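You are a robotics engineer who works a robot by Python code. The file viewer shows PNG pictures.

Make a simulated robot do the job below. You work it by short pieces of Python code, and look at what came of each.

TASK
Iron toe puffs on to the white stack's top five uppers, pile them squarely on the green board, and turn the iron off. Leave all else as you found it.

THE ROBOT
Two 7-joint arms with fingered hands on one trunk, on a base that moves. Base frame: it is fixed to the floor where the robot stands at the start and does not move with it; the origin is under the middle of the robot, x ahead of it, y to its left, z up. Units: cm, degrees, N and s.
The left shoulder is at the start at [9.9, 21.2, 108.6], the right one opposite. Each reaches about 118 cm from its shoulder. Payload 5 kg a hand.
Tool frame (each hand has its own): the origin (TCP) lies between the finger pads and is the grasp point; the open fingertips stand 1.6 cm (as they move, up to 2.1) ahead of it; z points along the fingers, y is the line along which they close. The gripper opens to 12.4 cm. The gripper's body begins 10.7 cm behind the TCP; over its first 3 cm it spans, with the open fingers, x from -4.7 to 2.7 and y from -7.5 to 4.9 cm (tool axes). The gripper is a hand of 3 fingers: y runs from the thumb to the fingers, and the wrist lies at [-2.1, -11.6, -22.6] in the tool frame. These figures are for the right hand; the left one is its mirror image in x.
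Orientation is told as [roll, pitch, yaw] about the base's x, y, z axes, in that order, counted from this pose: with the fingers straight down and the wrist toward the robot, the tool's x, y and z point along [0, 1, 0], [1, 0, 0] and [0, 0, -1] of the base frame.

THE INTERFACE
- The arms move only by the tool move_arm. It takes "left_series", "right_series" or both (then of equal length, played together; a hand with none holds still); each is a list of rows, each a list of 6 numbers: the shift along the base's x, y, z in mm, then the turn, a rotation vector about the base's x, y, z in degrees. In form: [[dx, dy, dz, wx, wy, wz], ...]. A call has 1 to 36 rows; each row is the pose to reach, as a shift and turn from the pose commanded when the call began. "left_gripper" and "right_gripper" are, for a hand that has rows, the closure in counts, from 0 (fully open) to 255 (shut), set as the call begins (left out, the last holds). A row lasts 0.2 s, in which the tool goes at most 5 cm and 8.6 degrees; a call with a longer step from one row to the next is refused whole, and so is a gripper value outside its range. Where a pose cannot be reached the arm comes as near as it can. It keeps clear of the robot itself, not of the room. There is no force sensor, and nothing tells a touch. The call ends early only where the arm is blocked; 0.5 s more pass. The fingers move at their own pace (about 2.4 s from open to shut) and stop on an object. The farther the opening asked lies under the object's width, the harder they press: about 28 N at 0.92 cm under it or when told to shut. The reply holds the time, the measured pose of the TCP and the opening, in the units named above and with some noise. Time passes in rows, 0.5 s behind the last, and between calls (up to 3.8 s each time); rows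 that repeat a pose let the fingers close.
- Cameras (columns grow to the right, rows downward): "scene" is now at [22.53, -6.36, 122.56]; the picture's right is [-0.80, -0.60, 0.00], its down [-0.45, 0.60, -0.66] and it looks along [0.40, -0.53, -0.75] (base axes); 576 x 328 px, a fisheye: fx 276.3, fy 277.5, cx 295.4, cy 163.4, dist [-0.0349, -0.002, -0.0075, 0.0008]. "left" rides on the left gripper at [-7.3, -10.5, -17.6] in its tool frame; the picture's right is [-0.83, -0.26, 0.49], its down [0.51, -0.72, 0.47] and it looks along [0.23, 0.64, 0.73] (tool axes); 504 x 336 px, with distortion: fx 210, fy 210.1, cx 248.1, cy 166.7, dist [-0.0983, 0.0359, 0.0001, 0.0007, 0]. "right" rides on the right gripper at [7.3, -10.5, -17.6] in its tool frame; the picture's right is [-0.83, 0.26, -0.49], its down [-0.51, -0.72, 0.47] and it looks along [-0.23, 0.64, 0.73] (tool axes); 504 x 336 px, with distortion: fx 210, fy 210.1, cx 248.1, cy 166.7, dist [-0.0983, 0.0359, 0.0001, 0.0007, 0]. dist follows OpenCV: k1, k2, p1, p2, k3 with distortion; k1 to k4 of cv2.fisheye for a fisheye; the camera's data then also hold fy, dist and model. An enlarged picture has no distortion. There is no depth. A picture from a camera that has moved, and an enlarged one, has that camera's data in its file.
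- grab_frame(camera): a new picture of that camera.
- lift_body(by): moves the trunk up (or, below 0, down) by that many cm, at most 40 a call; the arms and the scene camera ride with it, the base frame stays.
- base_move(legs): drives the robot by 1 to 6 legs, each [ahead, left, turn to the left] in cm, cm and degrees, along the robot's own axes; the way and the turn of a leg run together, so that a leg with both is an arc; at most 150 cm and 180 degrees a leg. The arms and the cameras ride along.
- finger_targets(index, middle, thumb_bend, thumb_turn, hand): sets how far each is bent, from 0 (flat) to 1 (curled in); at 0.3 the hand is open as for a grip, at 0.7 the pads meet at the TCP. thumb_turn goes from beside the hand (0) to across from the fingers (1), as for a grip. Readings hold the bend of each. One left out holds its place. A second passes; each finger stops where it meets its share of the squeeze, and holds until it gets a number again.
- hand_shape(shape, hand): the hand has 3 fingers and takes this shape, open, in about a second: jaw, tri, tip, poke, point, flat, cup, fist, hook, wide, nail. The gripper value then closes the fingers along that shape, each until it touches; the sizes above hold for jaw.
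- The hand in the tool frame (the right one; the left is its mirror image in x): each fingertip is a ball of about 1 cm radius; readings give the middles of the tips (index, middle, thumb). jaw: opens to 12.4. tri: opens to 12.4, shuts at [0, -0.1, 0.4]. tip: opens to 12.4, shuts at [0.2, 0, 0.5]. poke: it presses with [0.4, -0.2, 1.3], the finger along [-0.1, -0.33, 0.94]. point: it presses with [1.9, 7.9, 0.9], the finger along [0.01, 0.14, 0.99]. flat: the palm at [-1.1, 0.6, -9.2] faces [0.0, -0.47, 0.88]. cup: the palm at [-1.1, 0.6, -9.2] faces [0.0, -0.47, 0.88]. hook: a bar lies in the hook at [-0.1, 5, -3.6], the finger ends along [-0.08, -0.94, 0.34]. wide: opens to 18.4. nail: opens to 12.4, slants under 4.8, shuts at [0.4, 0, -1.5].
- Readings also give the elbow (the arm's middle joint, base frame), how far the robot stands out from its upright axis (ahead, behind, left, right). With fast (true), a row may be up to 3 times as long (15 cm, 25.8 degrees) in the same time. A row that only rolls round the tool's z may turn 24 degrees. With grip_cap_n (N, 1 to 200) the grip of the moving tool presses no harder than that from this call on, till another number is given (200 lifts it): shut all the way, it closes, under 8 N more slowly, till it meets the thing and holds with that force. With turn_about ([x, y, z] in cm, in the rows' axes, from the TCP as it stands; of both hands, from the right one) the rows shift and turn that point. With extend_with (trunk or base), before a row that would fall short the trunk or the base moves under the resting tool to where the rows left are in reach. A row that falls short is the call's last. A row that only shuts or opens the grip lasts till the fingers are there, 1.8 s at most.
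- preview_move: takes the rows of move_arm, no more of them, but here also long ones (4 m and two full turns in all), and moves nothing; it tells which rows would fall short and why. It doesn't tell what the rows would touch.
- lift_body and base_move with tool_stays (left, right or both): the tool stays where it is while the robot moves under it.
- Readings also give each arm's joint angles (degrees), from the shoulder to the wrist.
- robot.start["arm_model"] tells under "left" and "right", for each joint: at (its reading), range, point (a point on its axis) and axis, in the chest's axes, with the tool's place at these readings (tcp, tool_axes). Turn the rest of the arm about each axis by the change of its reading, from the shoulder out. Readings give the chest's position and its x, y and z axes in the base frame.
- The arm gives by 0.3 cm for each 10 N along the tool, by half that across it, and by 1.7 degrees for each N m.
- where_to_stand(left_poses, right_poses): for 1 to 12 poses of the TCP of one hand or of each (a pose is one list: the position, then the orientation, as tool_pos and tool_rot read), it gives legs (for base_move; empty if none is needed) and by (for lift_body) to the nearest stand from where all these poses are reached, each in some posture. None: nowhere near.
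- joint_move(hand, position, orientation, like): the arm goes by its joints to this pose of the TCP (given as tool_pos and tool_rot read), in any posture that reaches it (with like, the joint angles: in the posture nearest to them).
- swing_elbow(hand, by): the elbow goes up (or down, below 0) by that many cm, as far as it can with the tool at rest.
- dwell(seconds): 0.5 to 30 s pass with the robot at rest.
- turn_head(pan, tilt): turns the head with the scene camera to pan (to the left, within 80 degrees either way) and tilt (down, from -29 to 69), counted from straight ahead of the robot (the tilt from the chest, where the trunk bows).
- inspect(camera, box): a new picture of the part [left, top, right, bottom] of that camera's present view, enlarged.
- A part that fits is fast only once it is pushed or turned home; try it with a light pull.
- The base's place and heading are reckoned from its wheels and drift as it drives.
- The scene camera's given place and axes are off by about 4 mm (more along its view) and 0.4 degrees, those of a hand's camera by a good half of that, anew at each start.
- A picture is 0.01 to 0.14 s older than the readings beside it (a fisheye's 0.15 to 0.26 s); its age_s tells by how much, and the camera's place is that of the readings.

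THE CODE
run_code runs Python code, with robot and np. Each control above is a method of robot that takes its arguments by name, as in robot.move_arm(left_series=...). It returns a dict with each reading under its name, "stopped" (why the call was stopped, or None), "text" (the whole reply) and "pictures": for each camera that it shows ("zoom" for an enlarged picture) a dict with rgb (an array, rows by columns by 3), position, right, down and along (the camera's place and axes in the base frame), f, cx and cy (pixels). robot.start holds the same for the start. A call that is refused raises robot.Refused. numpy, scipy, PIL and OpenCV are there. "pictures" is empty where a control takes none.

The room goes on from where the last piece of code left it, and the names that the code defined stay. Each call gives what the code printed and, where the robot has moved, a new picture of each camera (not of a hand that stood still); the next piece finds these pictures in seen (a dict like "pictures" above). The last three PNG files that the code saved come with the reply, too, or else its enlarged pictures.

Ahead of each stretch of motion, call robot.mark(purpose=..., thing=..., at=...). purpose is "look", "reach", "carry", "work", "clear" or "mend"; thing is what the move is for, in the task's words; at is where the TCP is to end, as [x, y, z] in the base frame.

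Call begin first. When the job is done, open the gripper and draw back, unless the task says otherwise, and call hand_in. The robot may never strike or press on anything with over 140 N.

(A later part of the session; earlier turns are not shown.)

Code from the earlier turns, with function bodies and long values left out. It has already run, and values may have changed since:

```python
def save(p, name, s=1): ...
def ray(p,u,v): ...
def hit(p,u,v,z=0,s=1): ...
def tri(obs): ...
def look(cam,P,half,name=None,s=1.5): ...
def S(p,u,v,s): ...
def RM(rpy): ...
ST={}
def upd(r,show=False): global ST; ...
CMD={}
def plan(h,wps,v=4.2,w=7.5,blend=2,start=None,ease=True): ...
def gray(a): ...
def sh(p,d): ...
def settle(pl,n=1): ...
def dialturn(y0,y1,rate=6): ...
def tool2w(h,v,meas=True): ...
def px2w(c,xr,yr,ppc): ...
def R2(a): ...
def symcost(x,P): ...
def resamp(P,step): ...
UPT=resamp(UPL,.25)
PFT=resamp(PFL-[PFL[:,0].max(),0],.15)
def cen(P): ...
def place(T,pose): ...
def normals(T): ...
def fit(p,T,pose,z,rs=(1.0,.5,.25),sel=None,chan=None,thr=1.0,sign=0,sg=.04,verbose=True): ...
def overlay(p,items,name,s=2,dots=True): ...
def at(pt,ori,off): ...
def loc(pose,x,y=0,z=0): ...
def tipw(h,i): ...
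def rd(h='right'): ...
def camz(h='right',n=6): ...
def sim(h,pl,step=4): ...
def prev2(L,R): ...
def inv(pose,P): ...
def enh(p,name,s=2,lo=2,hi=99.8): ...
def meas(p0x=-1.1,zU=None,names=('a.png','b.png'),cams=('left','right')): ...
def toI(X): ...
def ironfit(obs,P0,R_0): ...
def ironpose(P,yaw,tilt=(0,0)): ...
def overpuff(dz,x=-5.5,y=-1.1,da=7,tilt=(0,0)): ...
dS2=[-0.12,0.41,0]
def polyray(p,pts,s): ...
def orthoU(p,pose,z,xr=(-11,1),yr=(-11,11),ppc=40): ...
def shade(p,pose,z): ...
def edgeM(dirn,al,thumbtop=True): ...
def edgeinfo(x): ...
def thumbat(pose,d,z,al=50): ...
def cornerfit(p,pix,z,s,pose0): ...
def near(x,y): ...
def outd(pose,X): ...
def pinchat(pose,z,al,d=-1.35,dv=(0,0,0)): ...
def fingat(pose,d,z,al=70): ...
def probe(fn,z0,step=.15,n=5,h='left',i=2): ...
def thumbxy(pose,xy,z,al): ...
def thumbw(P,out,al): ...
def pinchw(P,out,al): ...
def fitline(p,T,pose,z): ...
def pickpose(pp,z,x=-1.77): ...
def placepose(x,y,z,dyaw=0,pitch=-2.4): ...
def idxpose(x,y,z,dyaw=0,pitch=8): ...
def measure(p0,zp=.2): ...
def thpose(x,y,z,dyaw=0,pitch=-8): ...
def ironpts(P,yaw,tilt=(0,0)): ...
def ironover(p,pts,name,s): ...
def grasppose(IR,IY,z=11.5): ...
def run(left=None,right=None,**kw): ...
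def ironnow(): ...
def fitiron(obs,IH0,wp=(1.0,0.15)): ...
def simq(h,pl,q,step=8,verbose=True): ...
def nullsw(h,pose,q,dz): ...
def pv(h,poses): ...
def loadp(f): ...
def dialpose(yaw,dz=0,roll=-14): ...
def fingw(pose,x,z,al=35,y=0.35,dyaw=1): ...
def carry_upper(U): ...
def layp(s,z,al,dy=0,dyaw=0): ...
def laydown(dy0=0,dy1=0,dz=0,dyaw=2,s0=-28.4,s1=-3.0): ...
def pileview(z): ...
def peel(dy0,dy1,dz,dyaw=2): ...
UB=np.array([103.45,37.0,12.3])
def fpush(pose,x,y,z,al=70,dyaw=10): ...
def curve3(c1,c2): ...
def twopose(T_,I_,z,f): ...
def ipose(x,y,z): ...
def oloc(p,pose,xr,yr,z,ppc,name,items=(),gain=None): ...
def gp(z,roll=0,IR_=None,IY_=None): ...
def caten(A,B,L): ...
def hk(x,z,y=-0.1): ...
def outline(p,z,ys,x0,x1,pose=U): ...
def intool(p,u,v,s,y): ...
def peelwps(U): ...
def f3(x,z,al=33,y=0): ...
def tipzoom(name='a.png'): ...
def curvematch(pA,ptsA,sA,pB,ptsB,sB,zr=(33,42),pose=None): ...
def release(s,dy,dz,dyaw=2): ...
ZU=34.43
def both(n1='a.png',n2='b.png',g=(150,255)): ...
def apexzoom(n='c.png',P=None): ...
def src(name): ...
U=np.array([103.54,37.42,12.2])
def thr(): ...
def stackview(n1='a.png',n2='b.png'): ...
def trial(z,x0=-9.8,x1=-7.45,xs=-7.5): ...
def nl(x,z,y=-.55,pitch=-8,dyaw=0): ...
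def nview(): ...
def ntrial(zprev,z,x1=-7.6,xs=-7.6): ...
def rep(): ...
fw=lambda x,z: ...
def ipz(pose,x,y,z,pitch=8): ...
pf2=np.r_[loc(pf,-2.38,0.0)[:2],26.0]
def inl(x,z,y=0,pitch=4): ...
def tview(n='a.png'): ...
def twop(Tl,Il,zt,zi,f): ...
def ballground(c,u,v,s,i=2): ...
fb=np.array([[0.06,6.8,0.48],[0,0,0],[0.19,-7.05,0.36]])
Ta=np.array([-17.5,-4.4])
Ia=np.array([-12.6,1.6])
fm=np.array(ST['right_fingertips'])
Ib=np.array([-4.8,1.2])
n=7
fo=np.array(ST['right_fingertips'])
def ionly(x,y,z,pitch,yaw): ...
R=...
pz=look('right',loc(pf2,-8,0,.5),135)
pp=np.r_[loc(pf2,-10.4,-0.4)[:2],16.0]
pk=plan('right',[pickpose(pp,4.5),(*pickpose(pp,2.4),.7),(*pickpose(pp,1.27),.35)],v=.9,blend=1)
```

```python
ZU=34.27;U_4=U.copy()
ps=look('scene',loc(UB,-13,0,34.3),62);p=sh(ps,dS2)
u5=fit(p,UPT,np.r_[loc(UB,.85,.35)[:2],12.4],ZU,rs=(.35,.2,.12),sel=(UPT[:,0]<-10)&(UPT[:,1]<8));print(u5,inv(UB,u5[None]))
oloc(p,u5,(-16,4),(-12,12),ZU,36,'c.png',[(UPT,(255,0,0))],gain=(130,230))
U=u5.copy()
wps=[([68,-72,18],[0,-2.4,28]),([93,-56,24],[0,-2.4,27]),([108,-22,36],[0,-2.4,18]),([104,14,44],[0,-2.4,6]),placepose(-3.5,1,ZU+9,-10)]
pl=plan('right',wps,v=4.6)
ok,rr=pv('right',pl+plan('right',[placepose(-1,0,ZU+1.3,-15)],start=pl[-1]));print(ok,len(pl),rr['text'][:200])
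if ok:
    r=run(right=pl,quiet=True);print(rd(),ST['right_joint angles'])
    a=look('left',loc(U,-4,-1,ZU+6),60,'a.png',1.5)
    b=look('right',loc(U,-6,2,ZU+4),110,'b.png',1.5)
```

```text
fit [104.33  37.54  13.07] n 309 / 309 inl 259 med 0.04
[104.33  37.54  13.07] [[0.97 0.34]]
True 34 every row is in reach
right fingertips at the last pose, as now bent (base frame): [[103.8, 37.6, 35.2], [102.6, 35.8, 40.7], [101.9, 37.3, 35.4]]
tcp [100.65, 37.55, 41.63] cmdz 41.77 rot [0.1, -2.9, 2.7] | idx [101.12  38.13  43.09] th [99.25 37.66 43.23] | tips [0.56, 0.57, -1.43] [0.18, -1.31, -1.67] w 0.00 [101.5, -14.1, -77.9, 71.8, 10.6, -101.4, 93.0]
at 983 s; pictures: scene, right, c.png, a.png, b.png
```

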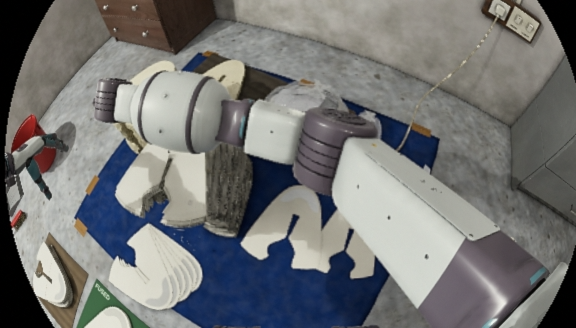

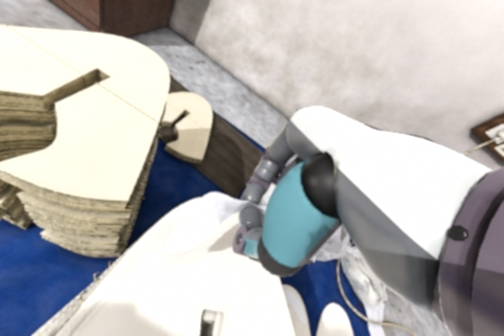

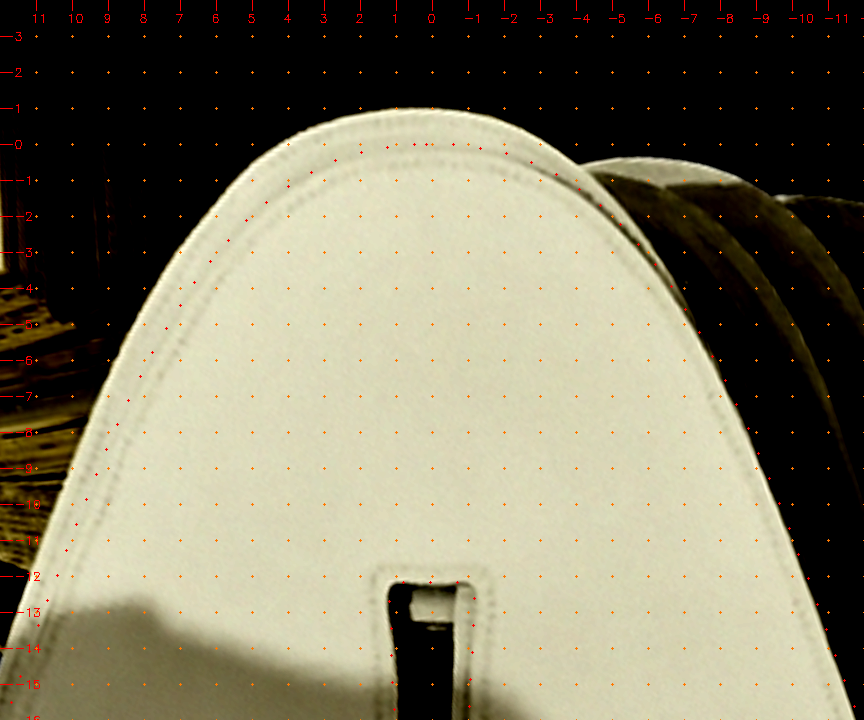

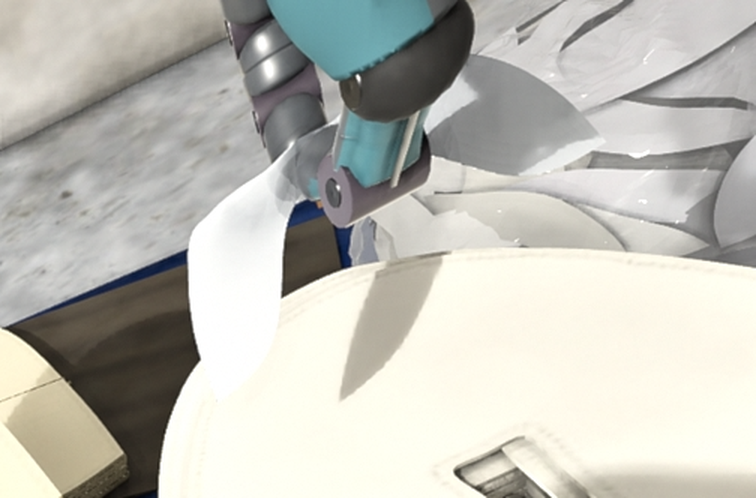

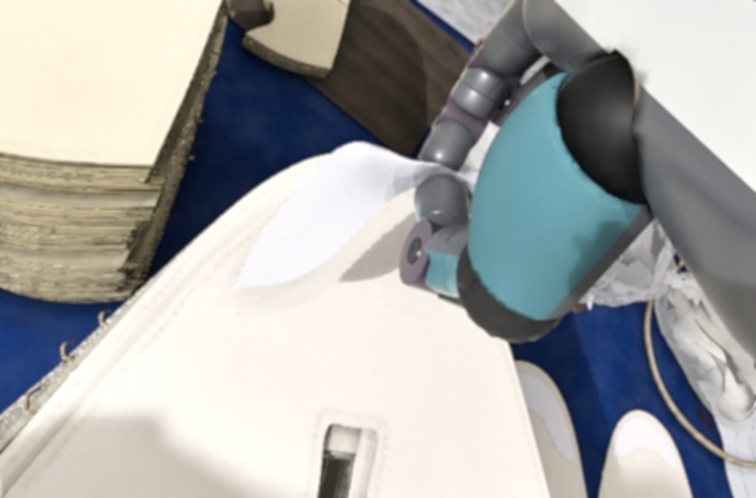

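```python
X,e=tri([S(a,217,401,1.5),S(b,238,287,1.5)]);print(e,inv(U,X[None]),X[2]-ZU)
pin=(tipw('right',0)+tipw('right',2))/2-[0,0,.3];print('pin',inv(U,pin[None]),pin[2]-ZU,'left rel',inv(U,X[None])-inv(U,pin[None]),X[2]-pin[2],np.linalg.norm(X-pin))
o,d=ray(a,(603+.5)/1.5-.5,(141+.5)/1.5-.5);d=d/np.linalg.norm(d)
t0=(pin-o)@d;dd=np.linalg.norm(o+t0*d-pin);print(dd)
for L_ in (8.7,9.0,9.3):
    Y=o+d*(t0+np.sqrt(max(L_*L_-dd*dd,0)));print(L_,inv(U,Y[None])-inv(U,pin[None]),Y[2]-pin[2],np.linalg.norm(Y-X))
print(inv(U,hit(a,455,470,ZU,1.5)[None]),inv(U,hit(a,521,438,ZU,1.5)[None]),inv(U,hit(b,329,426,ZU,1.5)[None]),inv(U,hit(b,377,430,ZU,1.5)[None]))
```

```text
[0.24308231321125418, 0.24308231321126583] [[-8.86  7.55]] 5.036994993185758
pin [[-3.96  1.29]] 8.589938202538782 left rel [[-4.9   6.26]] -3.5529432093530247 8.708007145287327
7.9623400683793575
8.7 [[-3.15 -7.46]] -3.1808942257922723 13.837408861366965
9.0 [[-2.69 -7.81]] -3.5630865829537726 14.24495415181311
9.3 [[-2.29 -8.13]] -3.901186149291128 14.623125164928203
[[-12.64   1.15]] [[-12.63  -0.99]] [[-12.23   1.58]] [[-12.14  -0.71]]
at 983 s; pictures: none, as the robot has not moved
```

```python
wps=[placepose(-2.5,1.0,ZU+4.8,-18),(*placepose(-1.7,0.4,ZU+3.0,-18),.9),(*placepose(-1.1,0,ZU+1.55,-18),.6)]
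pl=plan('right',wps,v=1.6,w=4,blend=1.5);assert pv('right',pl)[0]
r=run(right=pl,quiet=True);print(rd());print(inv(U,((tipw('right',0)+tipw('right',2))/2)[None]))
a=look('left',loc(U,-4,0,ZU+1),50)
oloc(a,U,(-14,3),(-11,11),ZU+.05,40,'c.png',[(UPT,(255,0,0)),(PFT+[-1,0],(0,160,0))],gain=(120,255))
robot.mark(purpose="clear",thing="toe puff",at=list(map(float,placepose(-1.5,0,ZU+5,-10)[0])))
pl=[pl[-1]]*2+plan('right',[(*placepose(-1.1,0,ZU+2.7,-18),.4),placepose(-1.5,0,ZU+5,-10)],v=1,w=4,blend=1)
r=run(right=pl,rg=160,grip_cap_n=8,quiet=True);print(rd())
a,bb=both()
```

```text
tcp [103.22, 37.01, 34.05] cmdz 34.32 rot [0.1, -2.6, -5.0] | idx [103.77  37.52  35.51] th [101.86  37.31  35.66] | tips [0.56, 0.57, -1.43] [0.18, -1.31, -1.67] w 0.00
[[-1.5   0.22]]
tcp [102.85, 36.99, 37.47] cmdz 37.77 rot [-0.1, -2.5, 2.8] | idx [106.09  37.44  39.07] th [99.3  37.13 38.88] | tips [0.29, 3.32, -1.46] [0.31, -3.47, -1.56] w 4.51
at 989 s; pictures: scene, right, c.png, a.png, b.png
```

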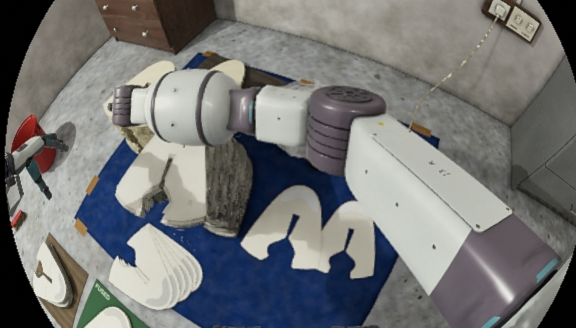

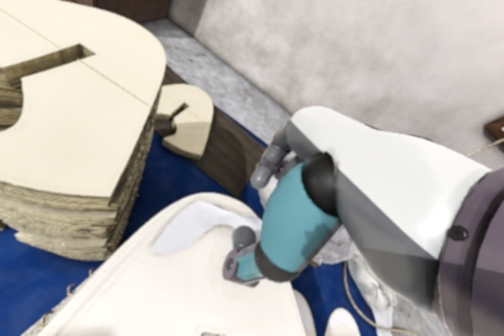

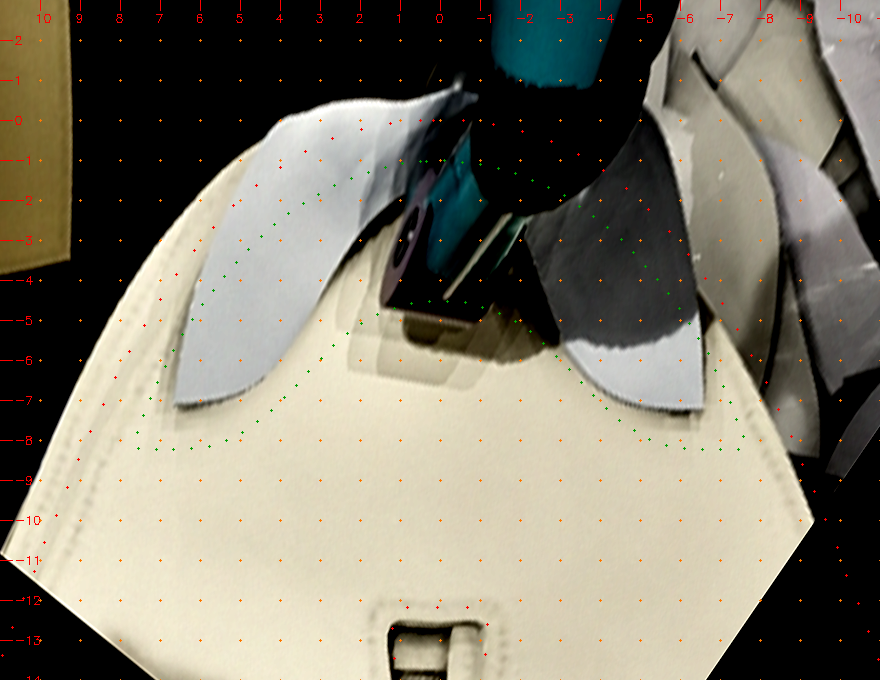

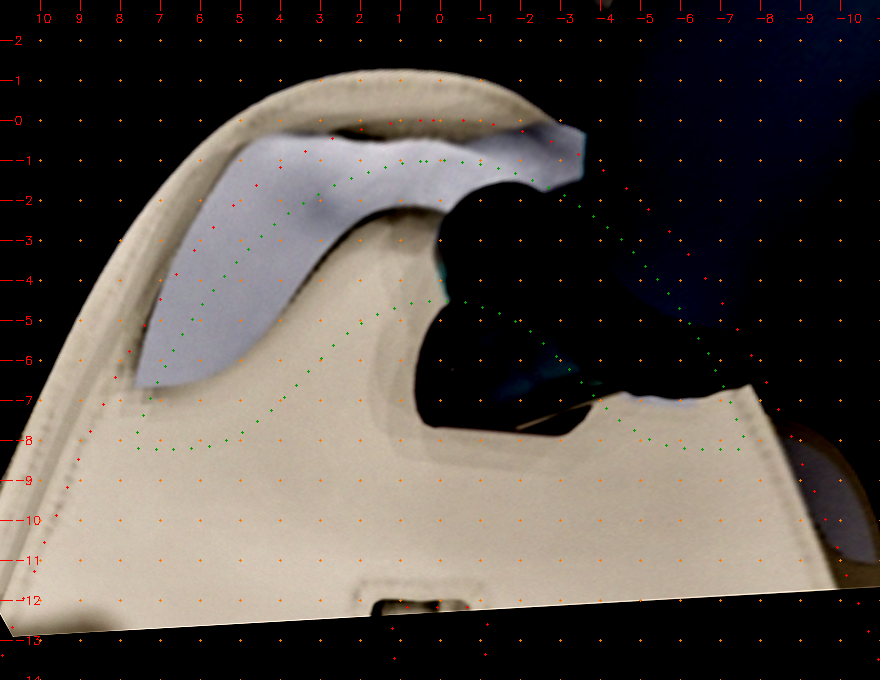

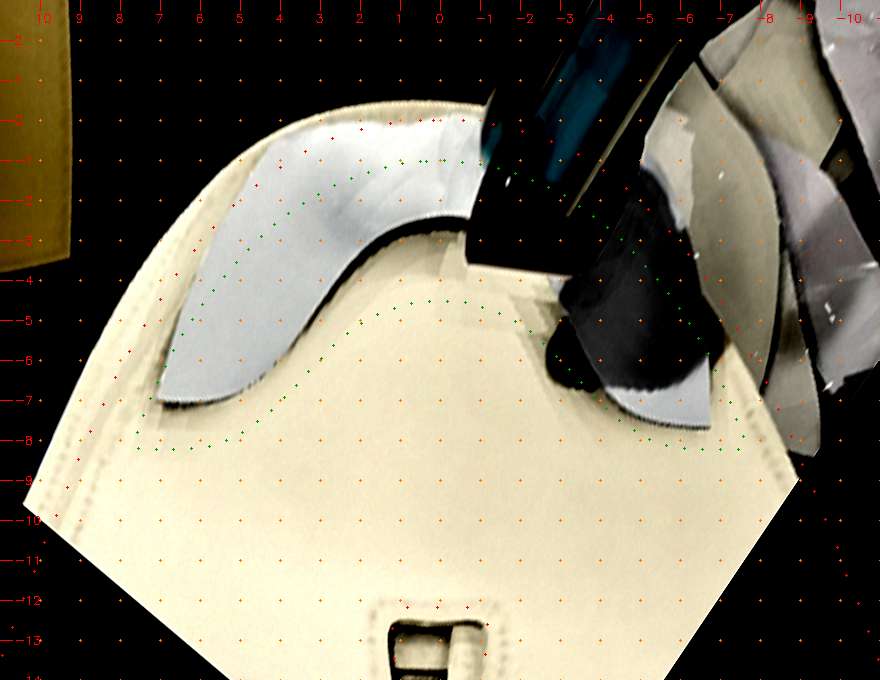

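```python
robot.mark(purpose="work",thing="toe puff",at=list(map(float,idxpose(-2.4,0,1.1)[0])))
pl=plan('right',[idxpose(-0.5,-0.2,3.6)],v=1.0,w=4,blend=1.5);assert pv('right',pl)[0]
r=run(right=pl,rg=125,quiet=True);print(inv(U,tipw('right',0)[None]),tipw('right',0)[2]-ZU)
a,bb=both();c=apexzoom()
```

```text
[[-0.55 -0.09]] 3.1870727868587707
at 990 s; pictures: scene, right, a.png, b.png, c.png
```

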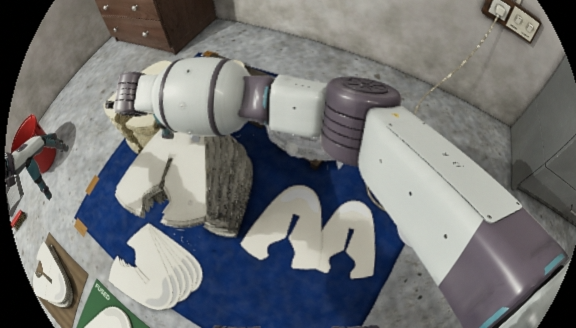

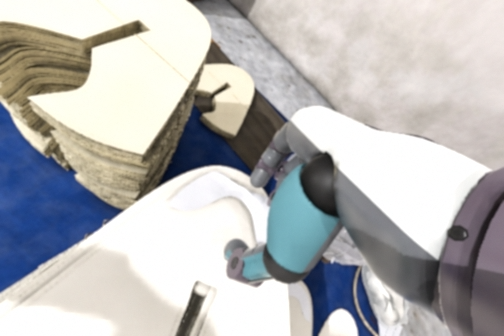

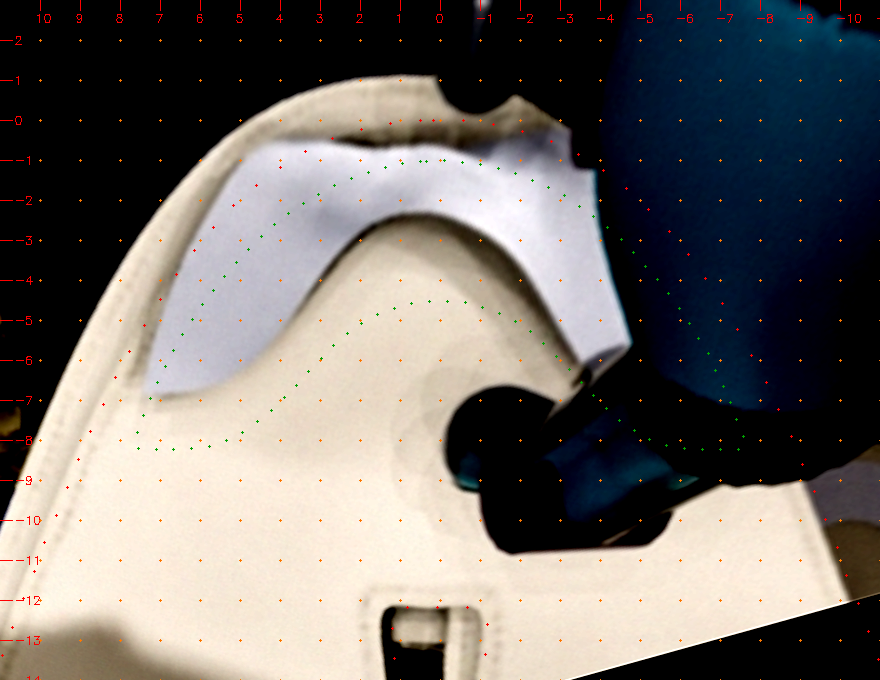

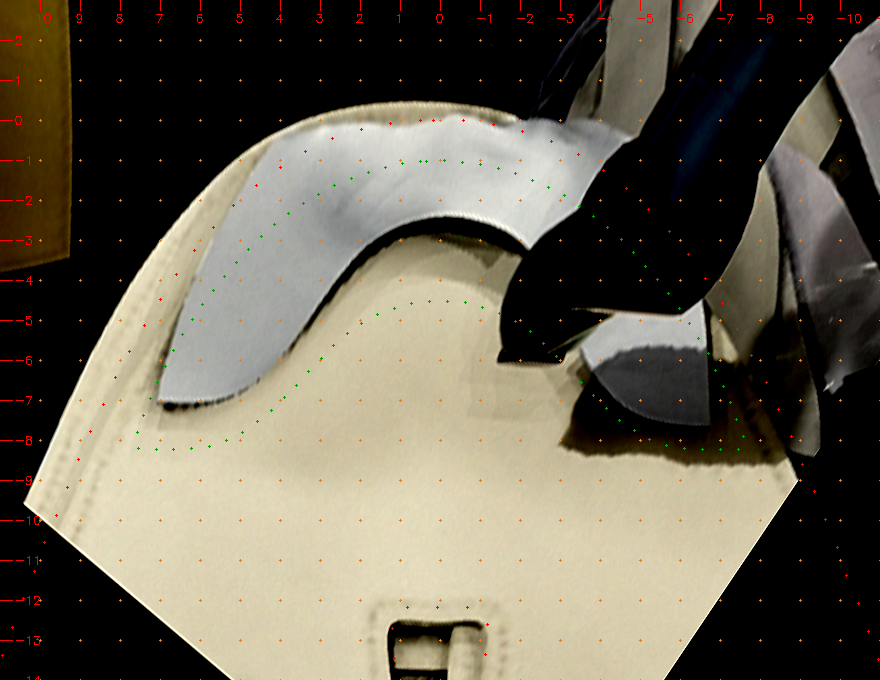

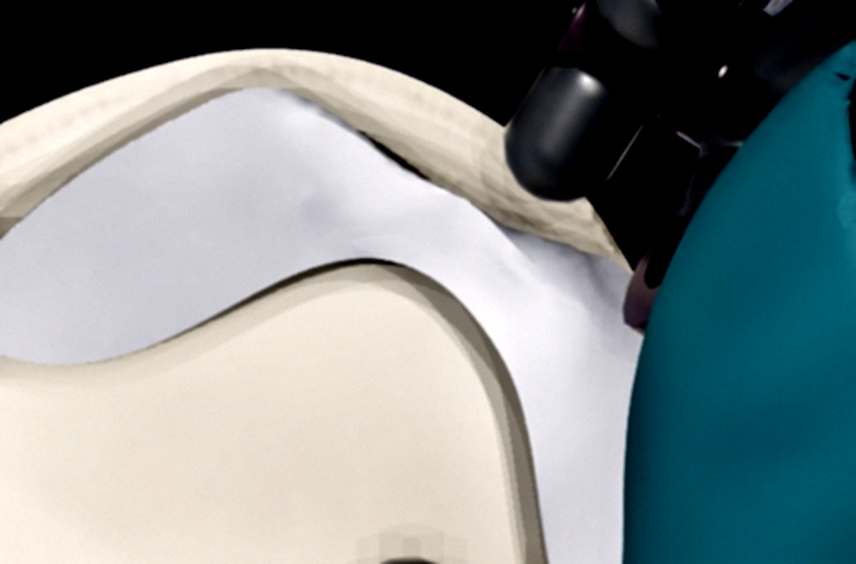

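```python
wps=[(*idxpose(-0.8,-0.2,2.6),.6),(*idxpose(-1.15,-0.2,1.95),.35),(*idxpose(-1.85,-0.15,1.4),.35),(*idxpose(-2.3,-0.1,1.1),.3)]
pl=plan('right',wps,v=.5,w=4,blend=1);assert pv('right',pl)[0]
r=run(right=pl,quiet=True);print(inv(U,tipw('right',0)[None]),tipw('right',0)[2]-ZU)
a,bb=both();c=apexzoom()
```

```text
[[-2.73  0.18]] 0.757072786858771
at 993 s; pictures: scene, right, a.png, b.png, c.png
```

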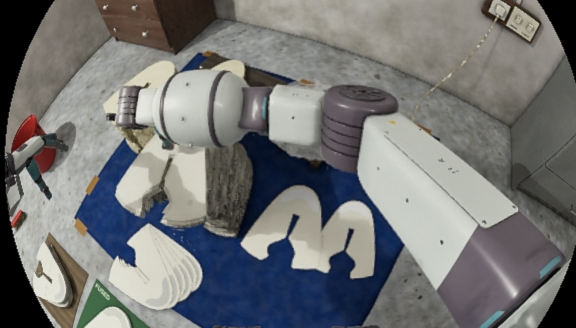

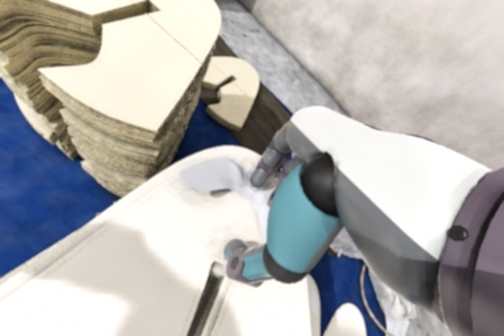

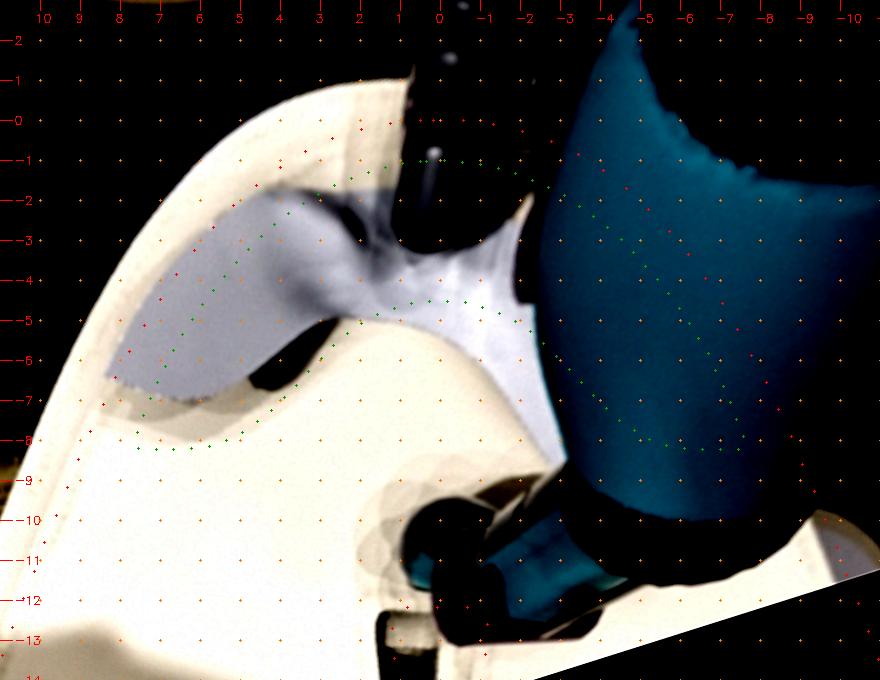

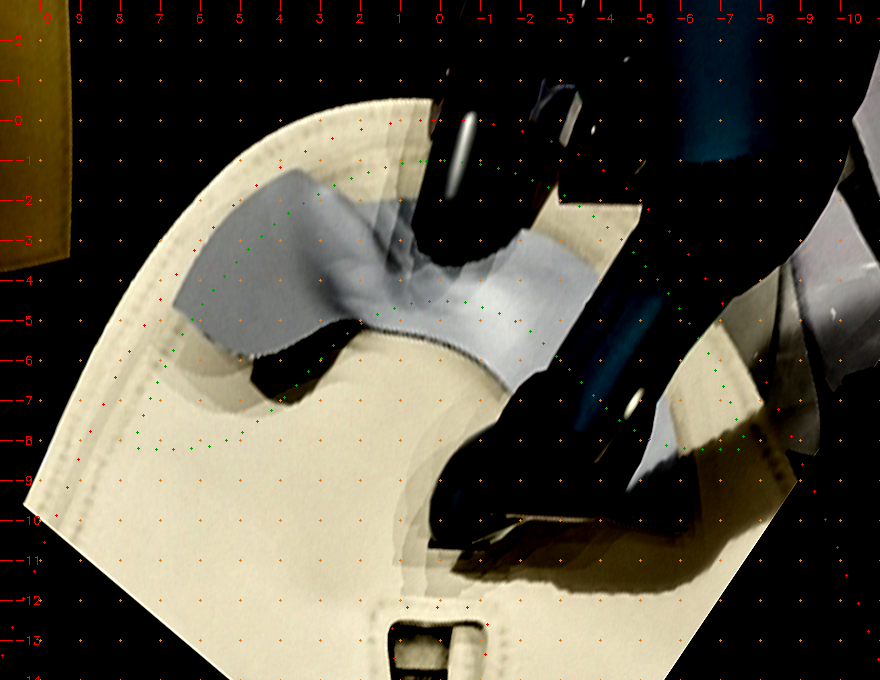

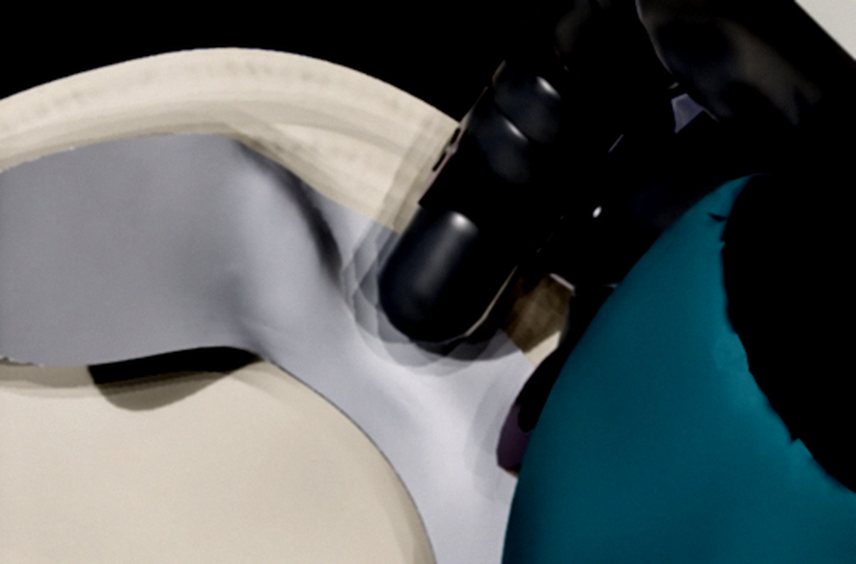

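```python
pl=plan('right',[(*idxpose(-2.3,0.0,2.4),.6),idxpose(-1.4,1.6,3.6)],v=.9,w=4,blend=1);assert pv('right',pl)[0]
r=run(right=pl,quiet=True);print(inv(U,tipw('right',0)[None]),tipw('right',0)[2]-ZU)
a,bb=both(g=(110,255));c=apexzoom()
```

```text
[[-1.67  1.88]] 3.400111779281815
at 994 s; pictures: scene, right, a.png, b.png, c.png
```

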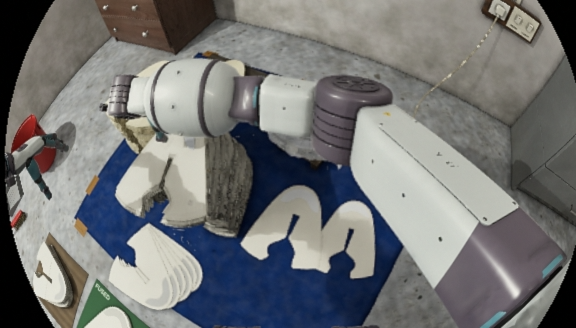

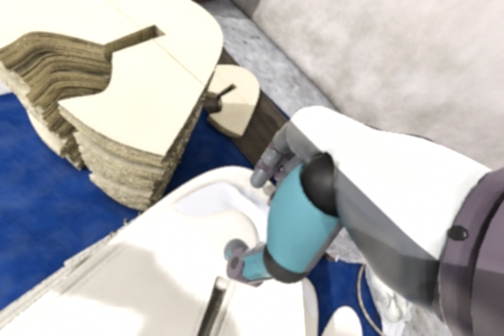

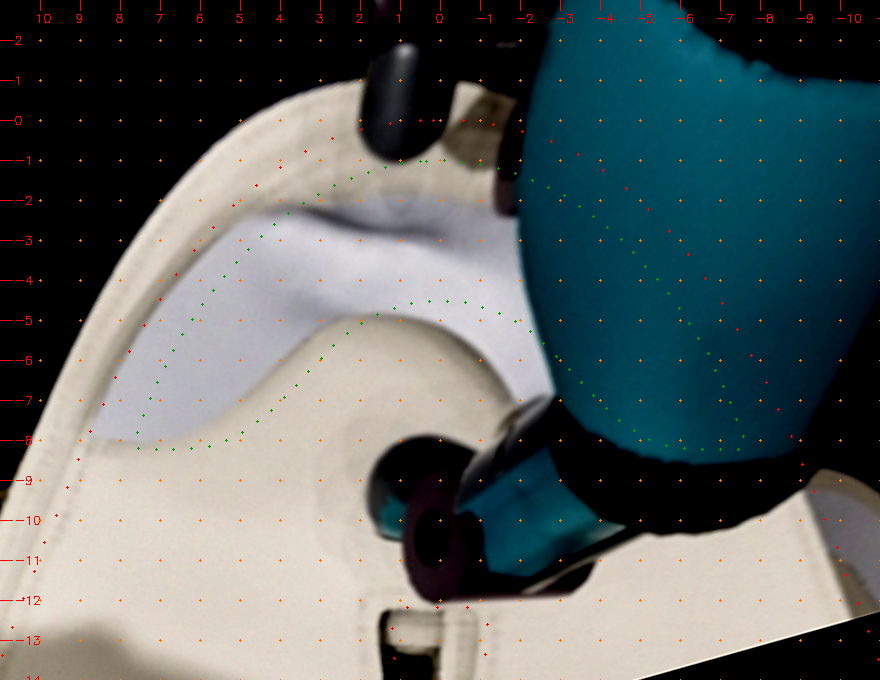

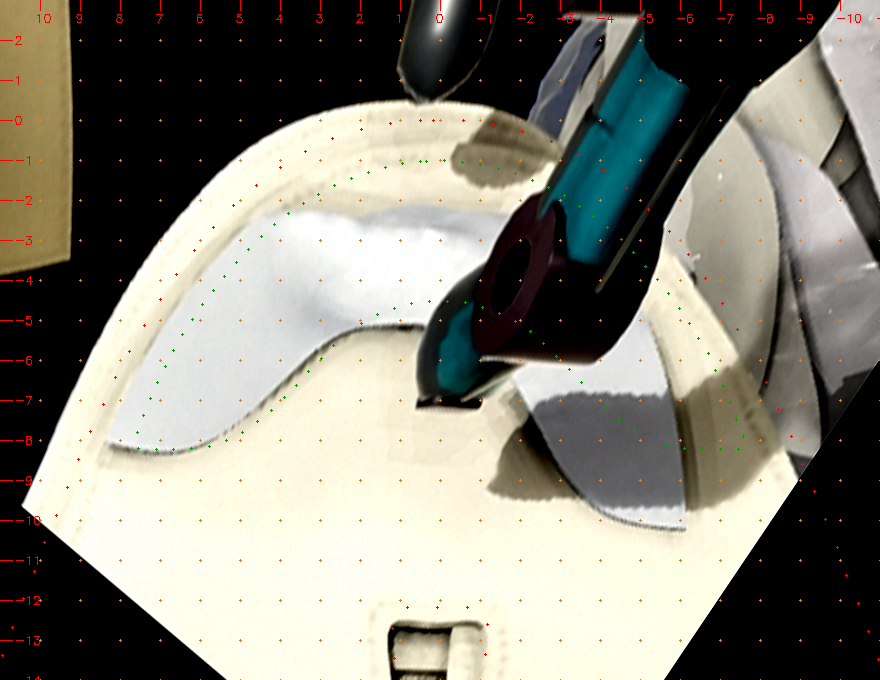

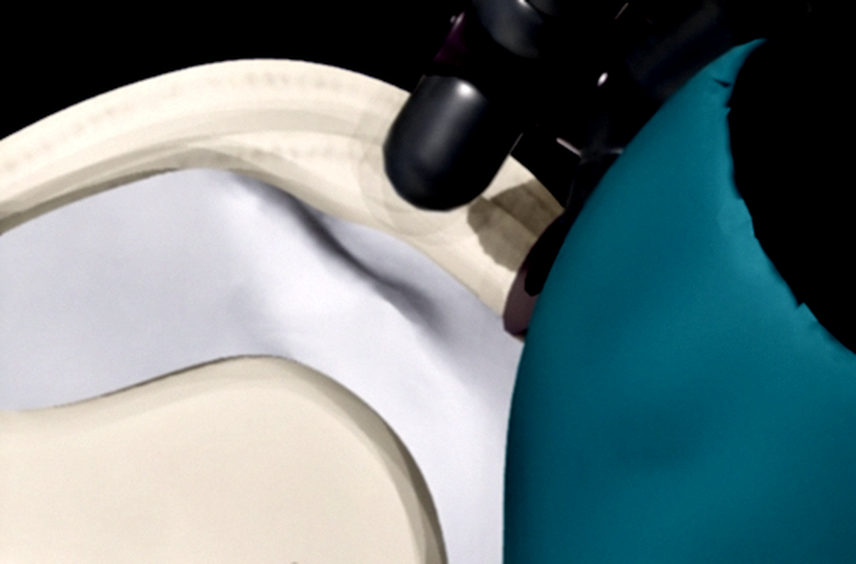

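```python
wps=[(*idxpose(-1.8,1.55,2.2),.6),(*idxpose(-2.3,1.55,1.55),.3),(*idxpose(-2.9,1.6,1.13),.3),(*idxpose(-2.1,0.9,1.13),.3),(*idxpose(-2.1,0.9,2.5),.5),idxpose(-0.5,-1.0,3.8,pitch=2)]
pl=plan('right',wps,v=.8,w=4,blend=1);assert pv('right',pl)[0]
r=run(right=pl,quiet=True);print(inv(U,tipw('right',0)[None]),tipw('right',0)[2]-ZU)
a,bb=both(g=(110,255));c=apexzoom()
```

```text
[[-0.52 -0.89]] 3.8729798421472097
at 998 s; pictures: scene, right, a.png, b.png, c.png
```

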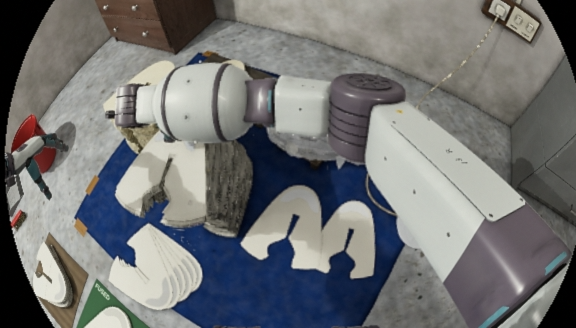

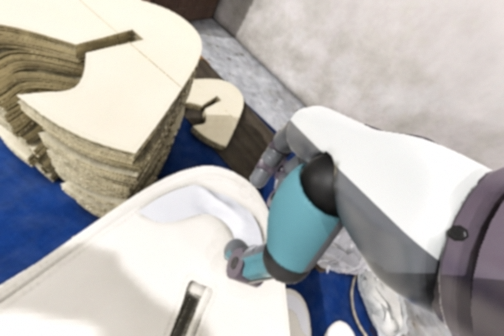

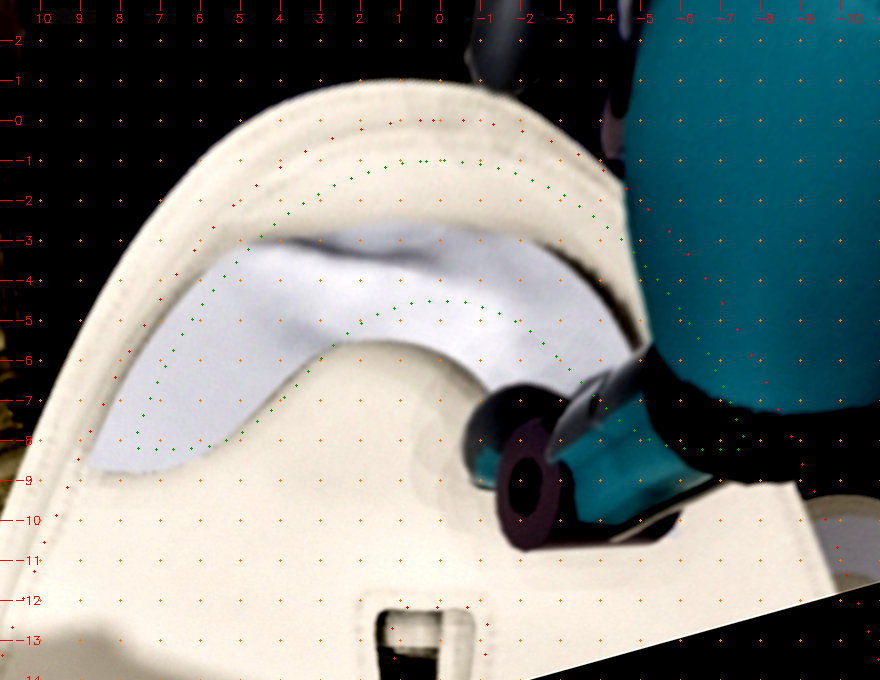

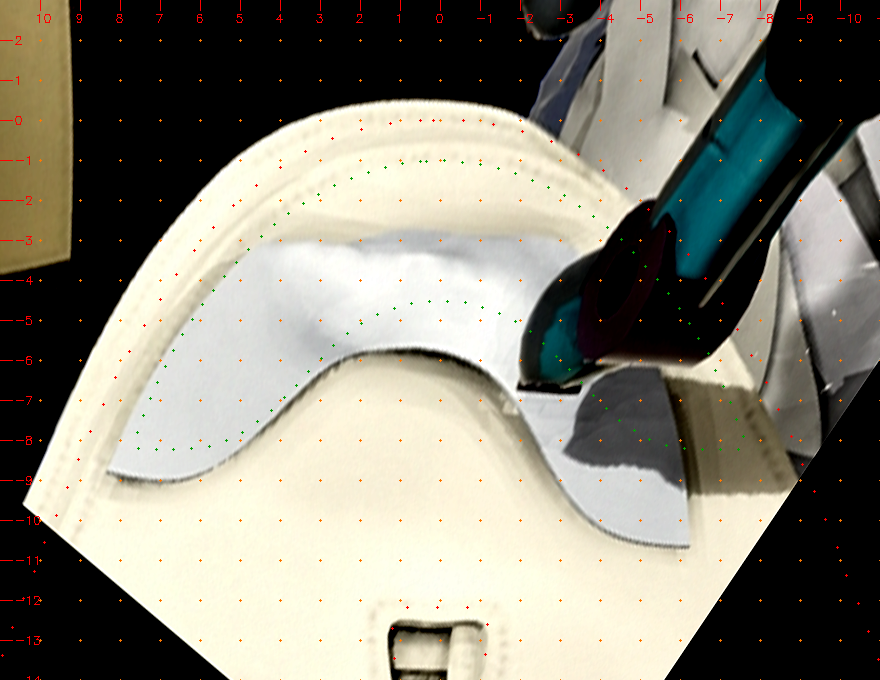

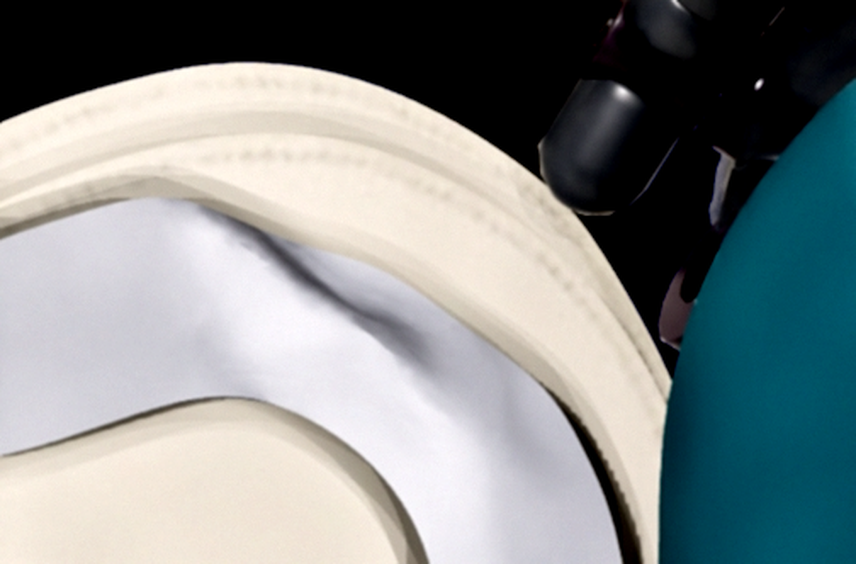

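```python
wps=[thpose(-3.7,1.2,3.2),(*thpose(-3.65,1.2,2.0),.7),(*thpose(-3.75,1.2,0.92),.35),(*thpose(-3.05,0.8,0.92),.25)]
pl=plan('right',wps,v=1.8,w=5,blend=1);assert pv('right',pl)[0]
r=run(right=pl,quiet=True);print(inv(U,tipw('right',2)[None]),tipw('right',2)[2]-ZU)
a,bb=both(g=(110,255));c=apexzoom()
```

```text
[[-3.31  1.11]] 0.8698389155579136
at 1001 s; pictures: scene, right, a.png, b.png, c.png
```

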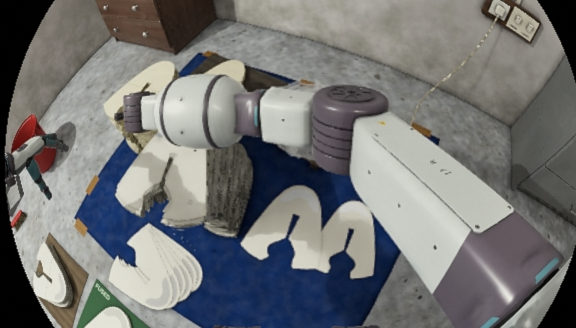

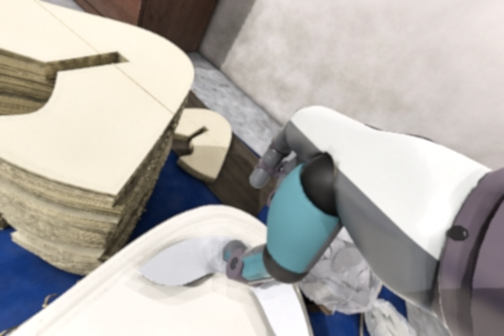

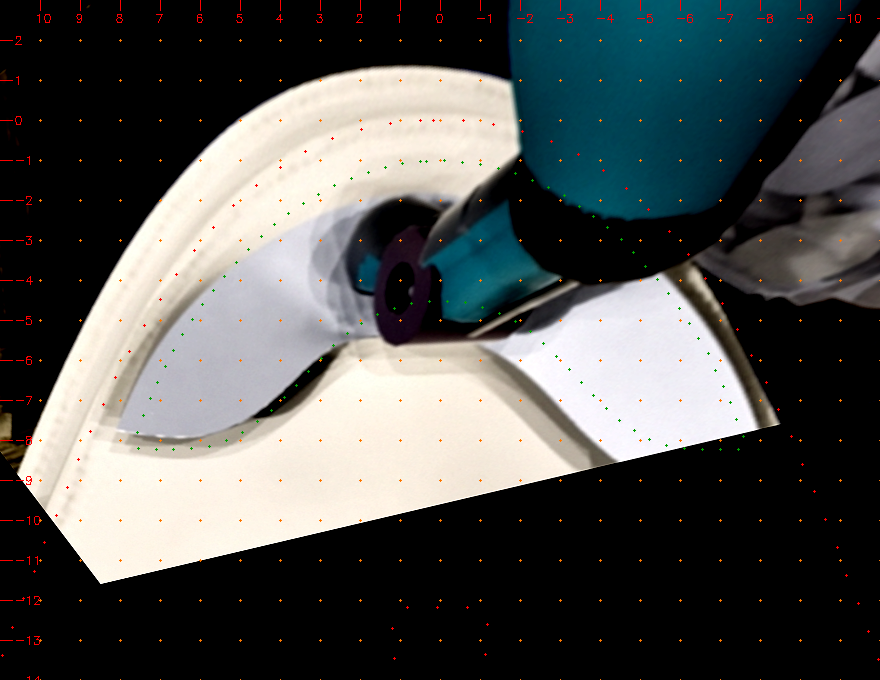

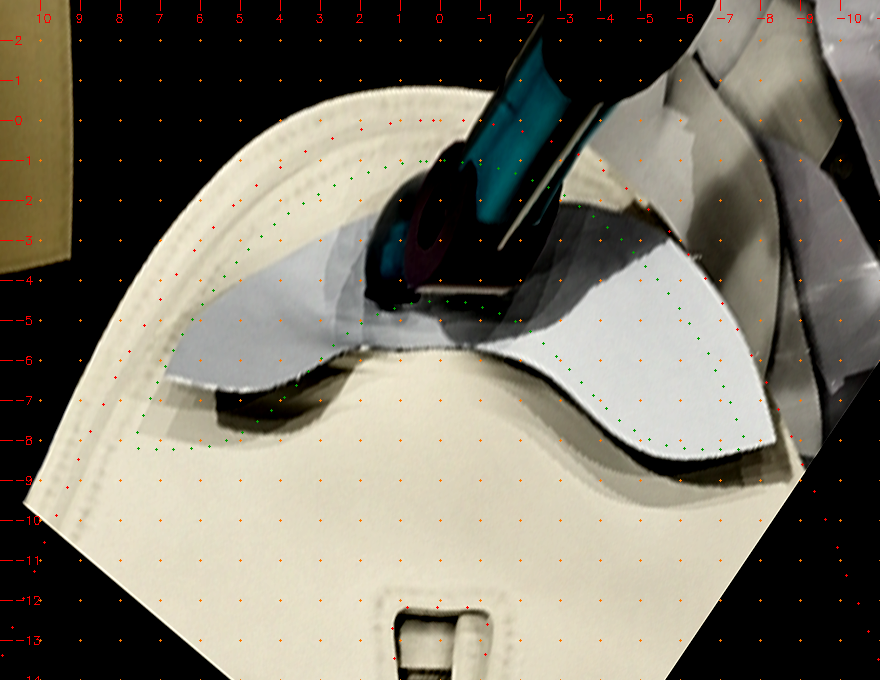

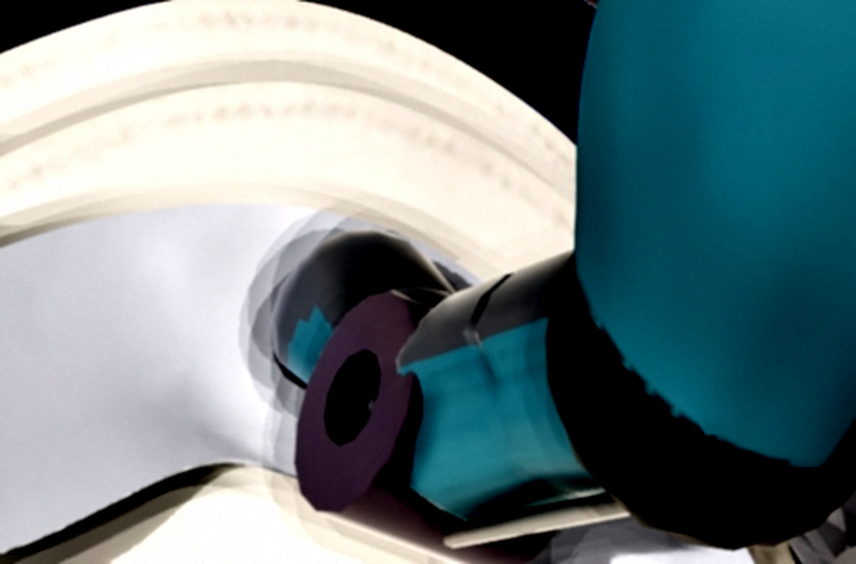

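```python
wps=[(*thpose(-3.05,0.8,1.17),.25),(*thpose(-1.95,0.45,1.17),.25),(*thpose(-1.95,0.45,2.4),.5),thpose(-3.5,-3.0,4.2)]
pl=plan('right',wps,v=1.6,w=5,blend=1);assert pv('right',pl)[0]
r=run(right=pl,quiet=True);print(inv(U,tipw('right',2)[None]),tipw('right',2)[2]-ZU)
a,bb=both(g=(110,255));c=apexzoom()
```

```text
[[-3.67 -3.1 ]] 3.933214451824192
at 1004 s; pictures: scene, right, a.png, b.png, c.png
```

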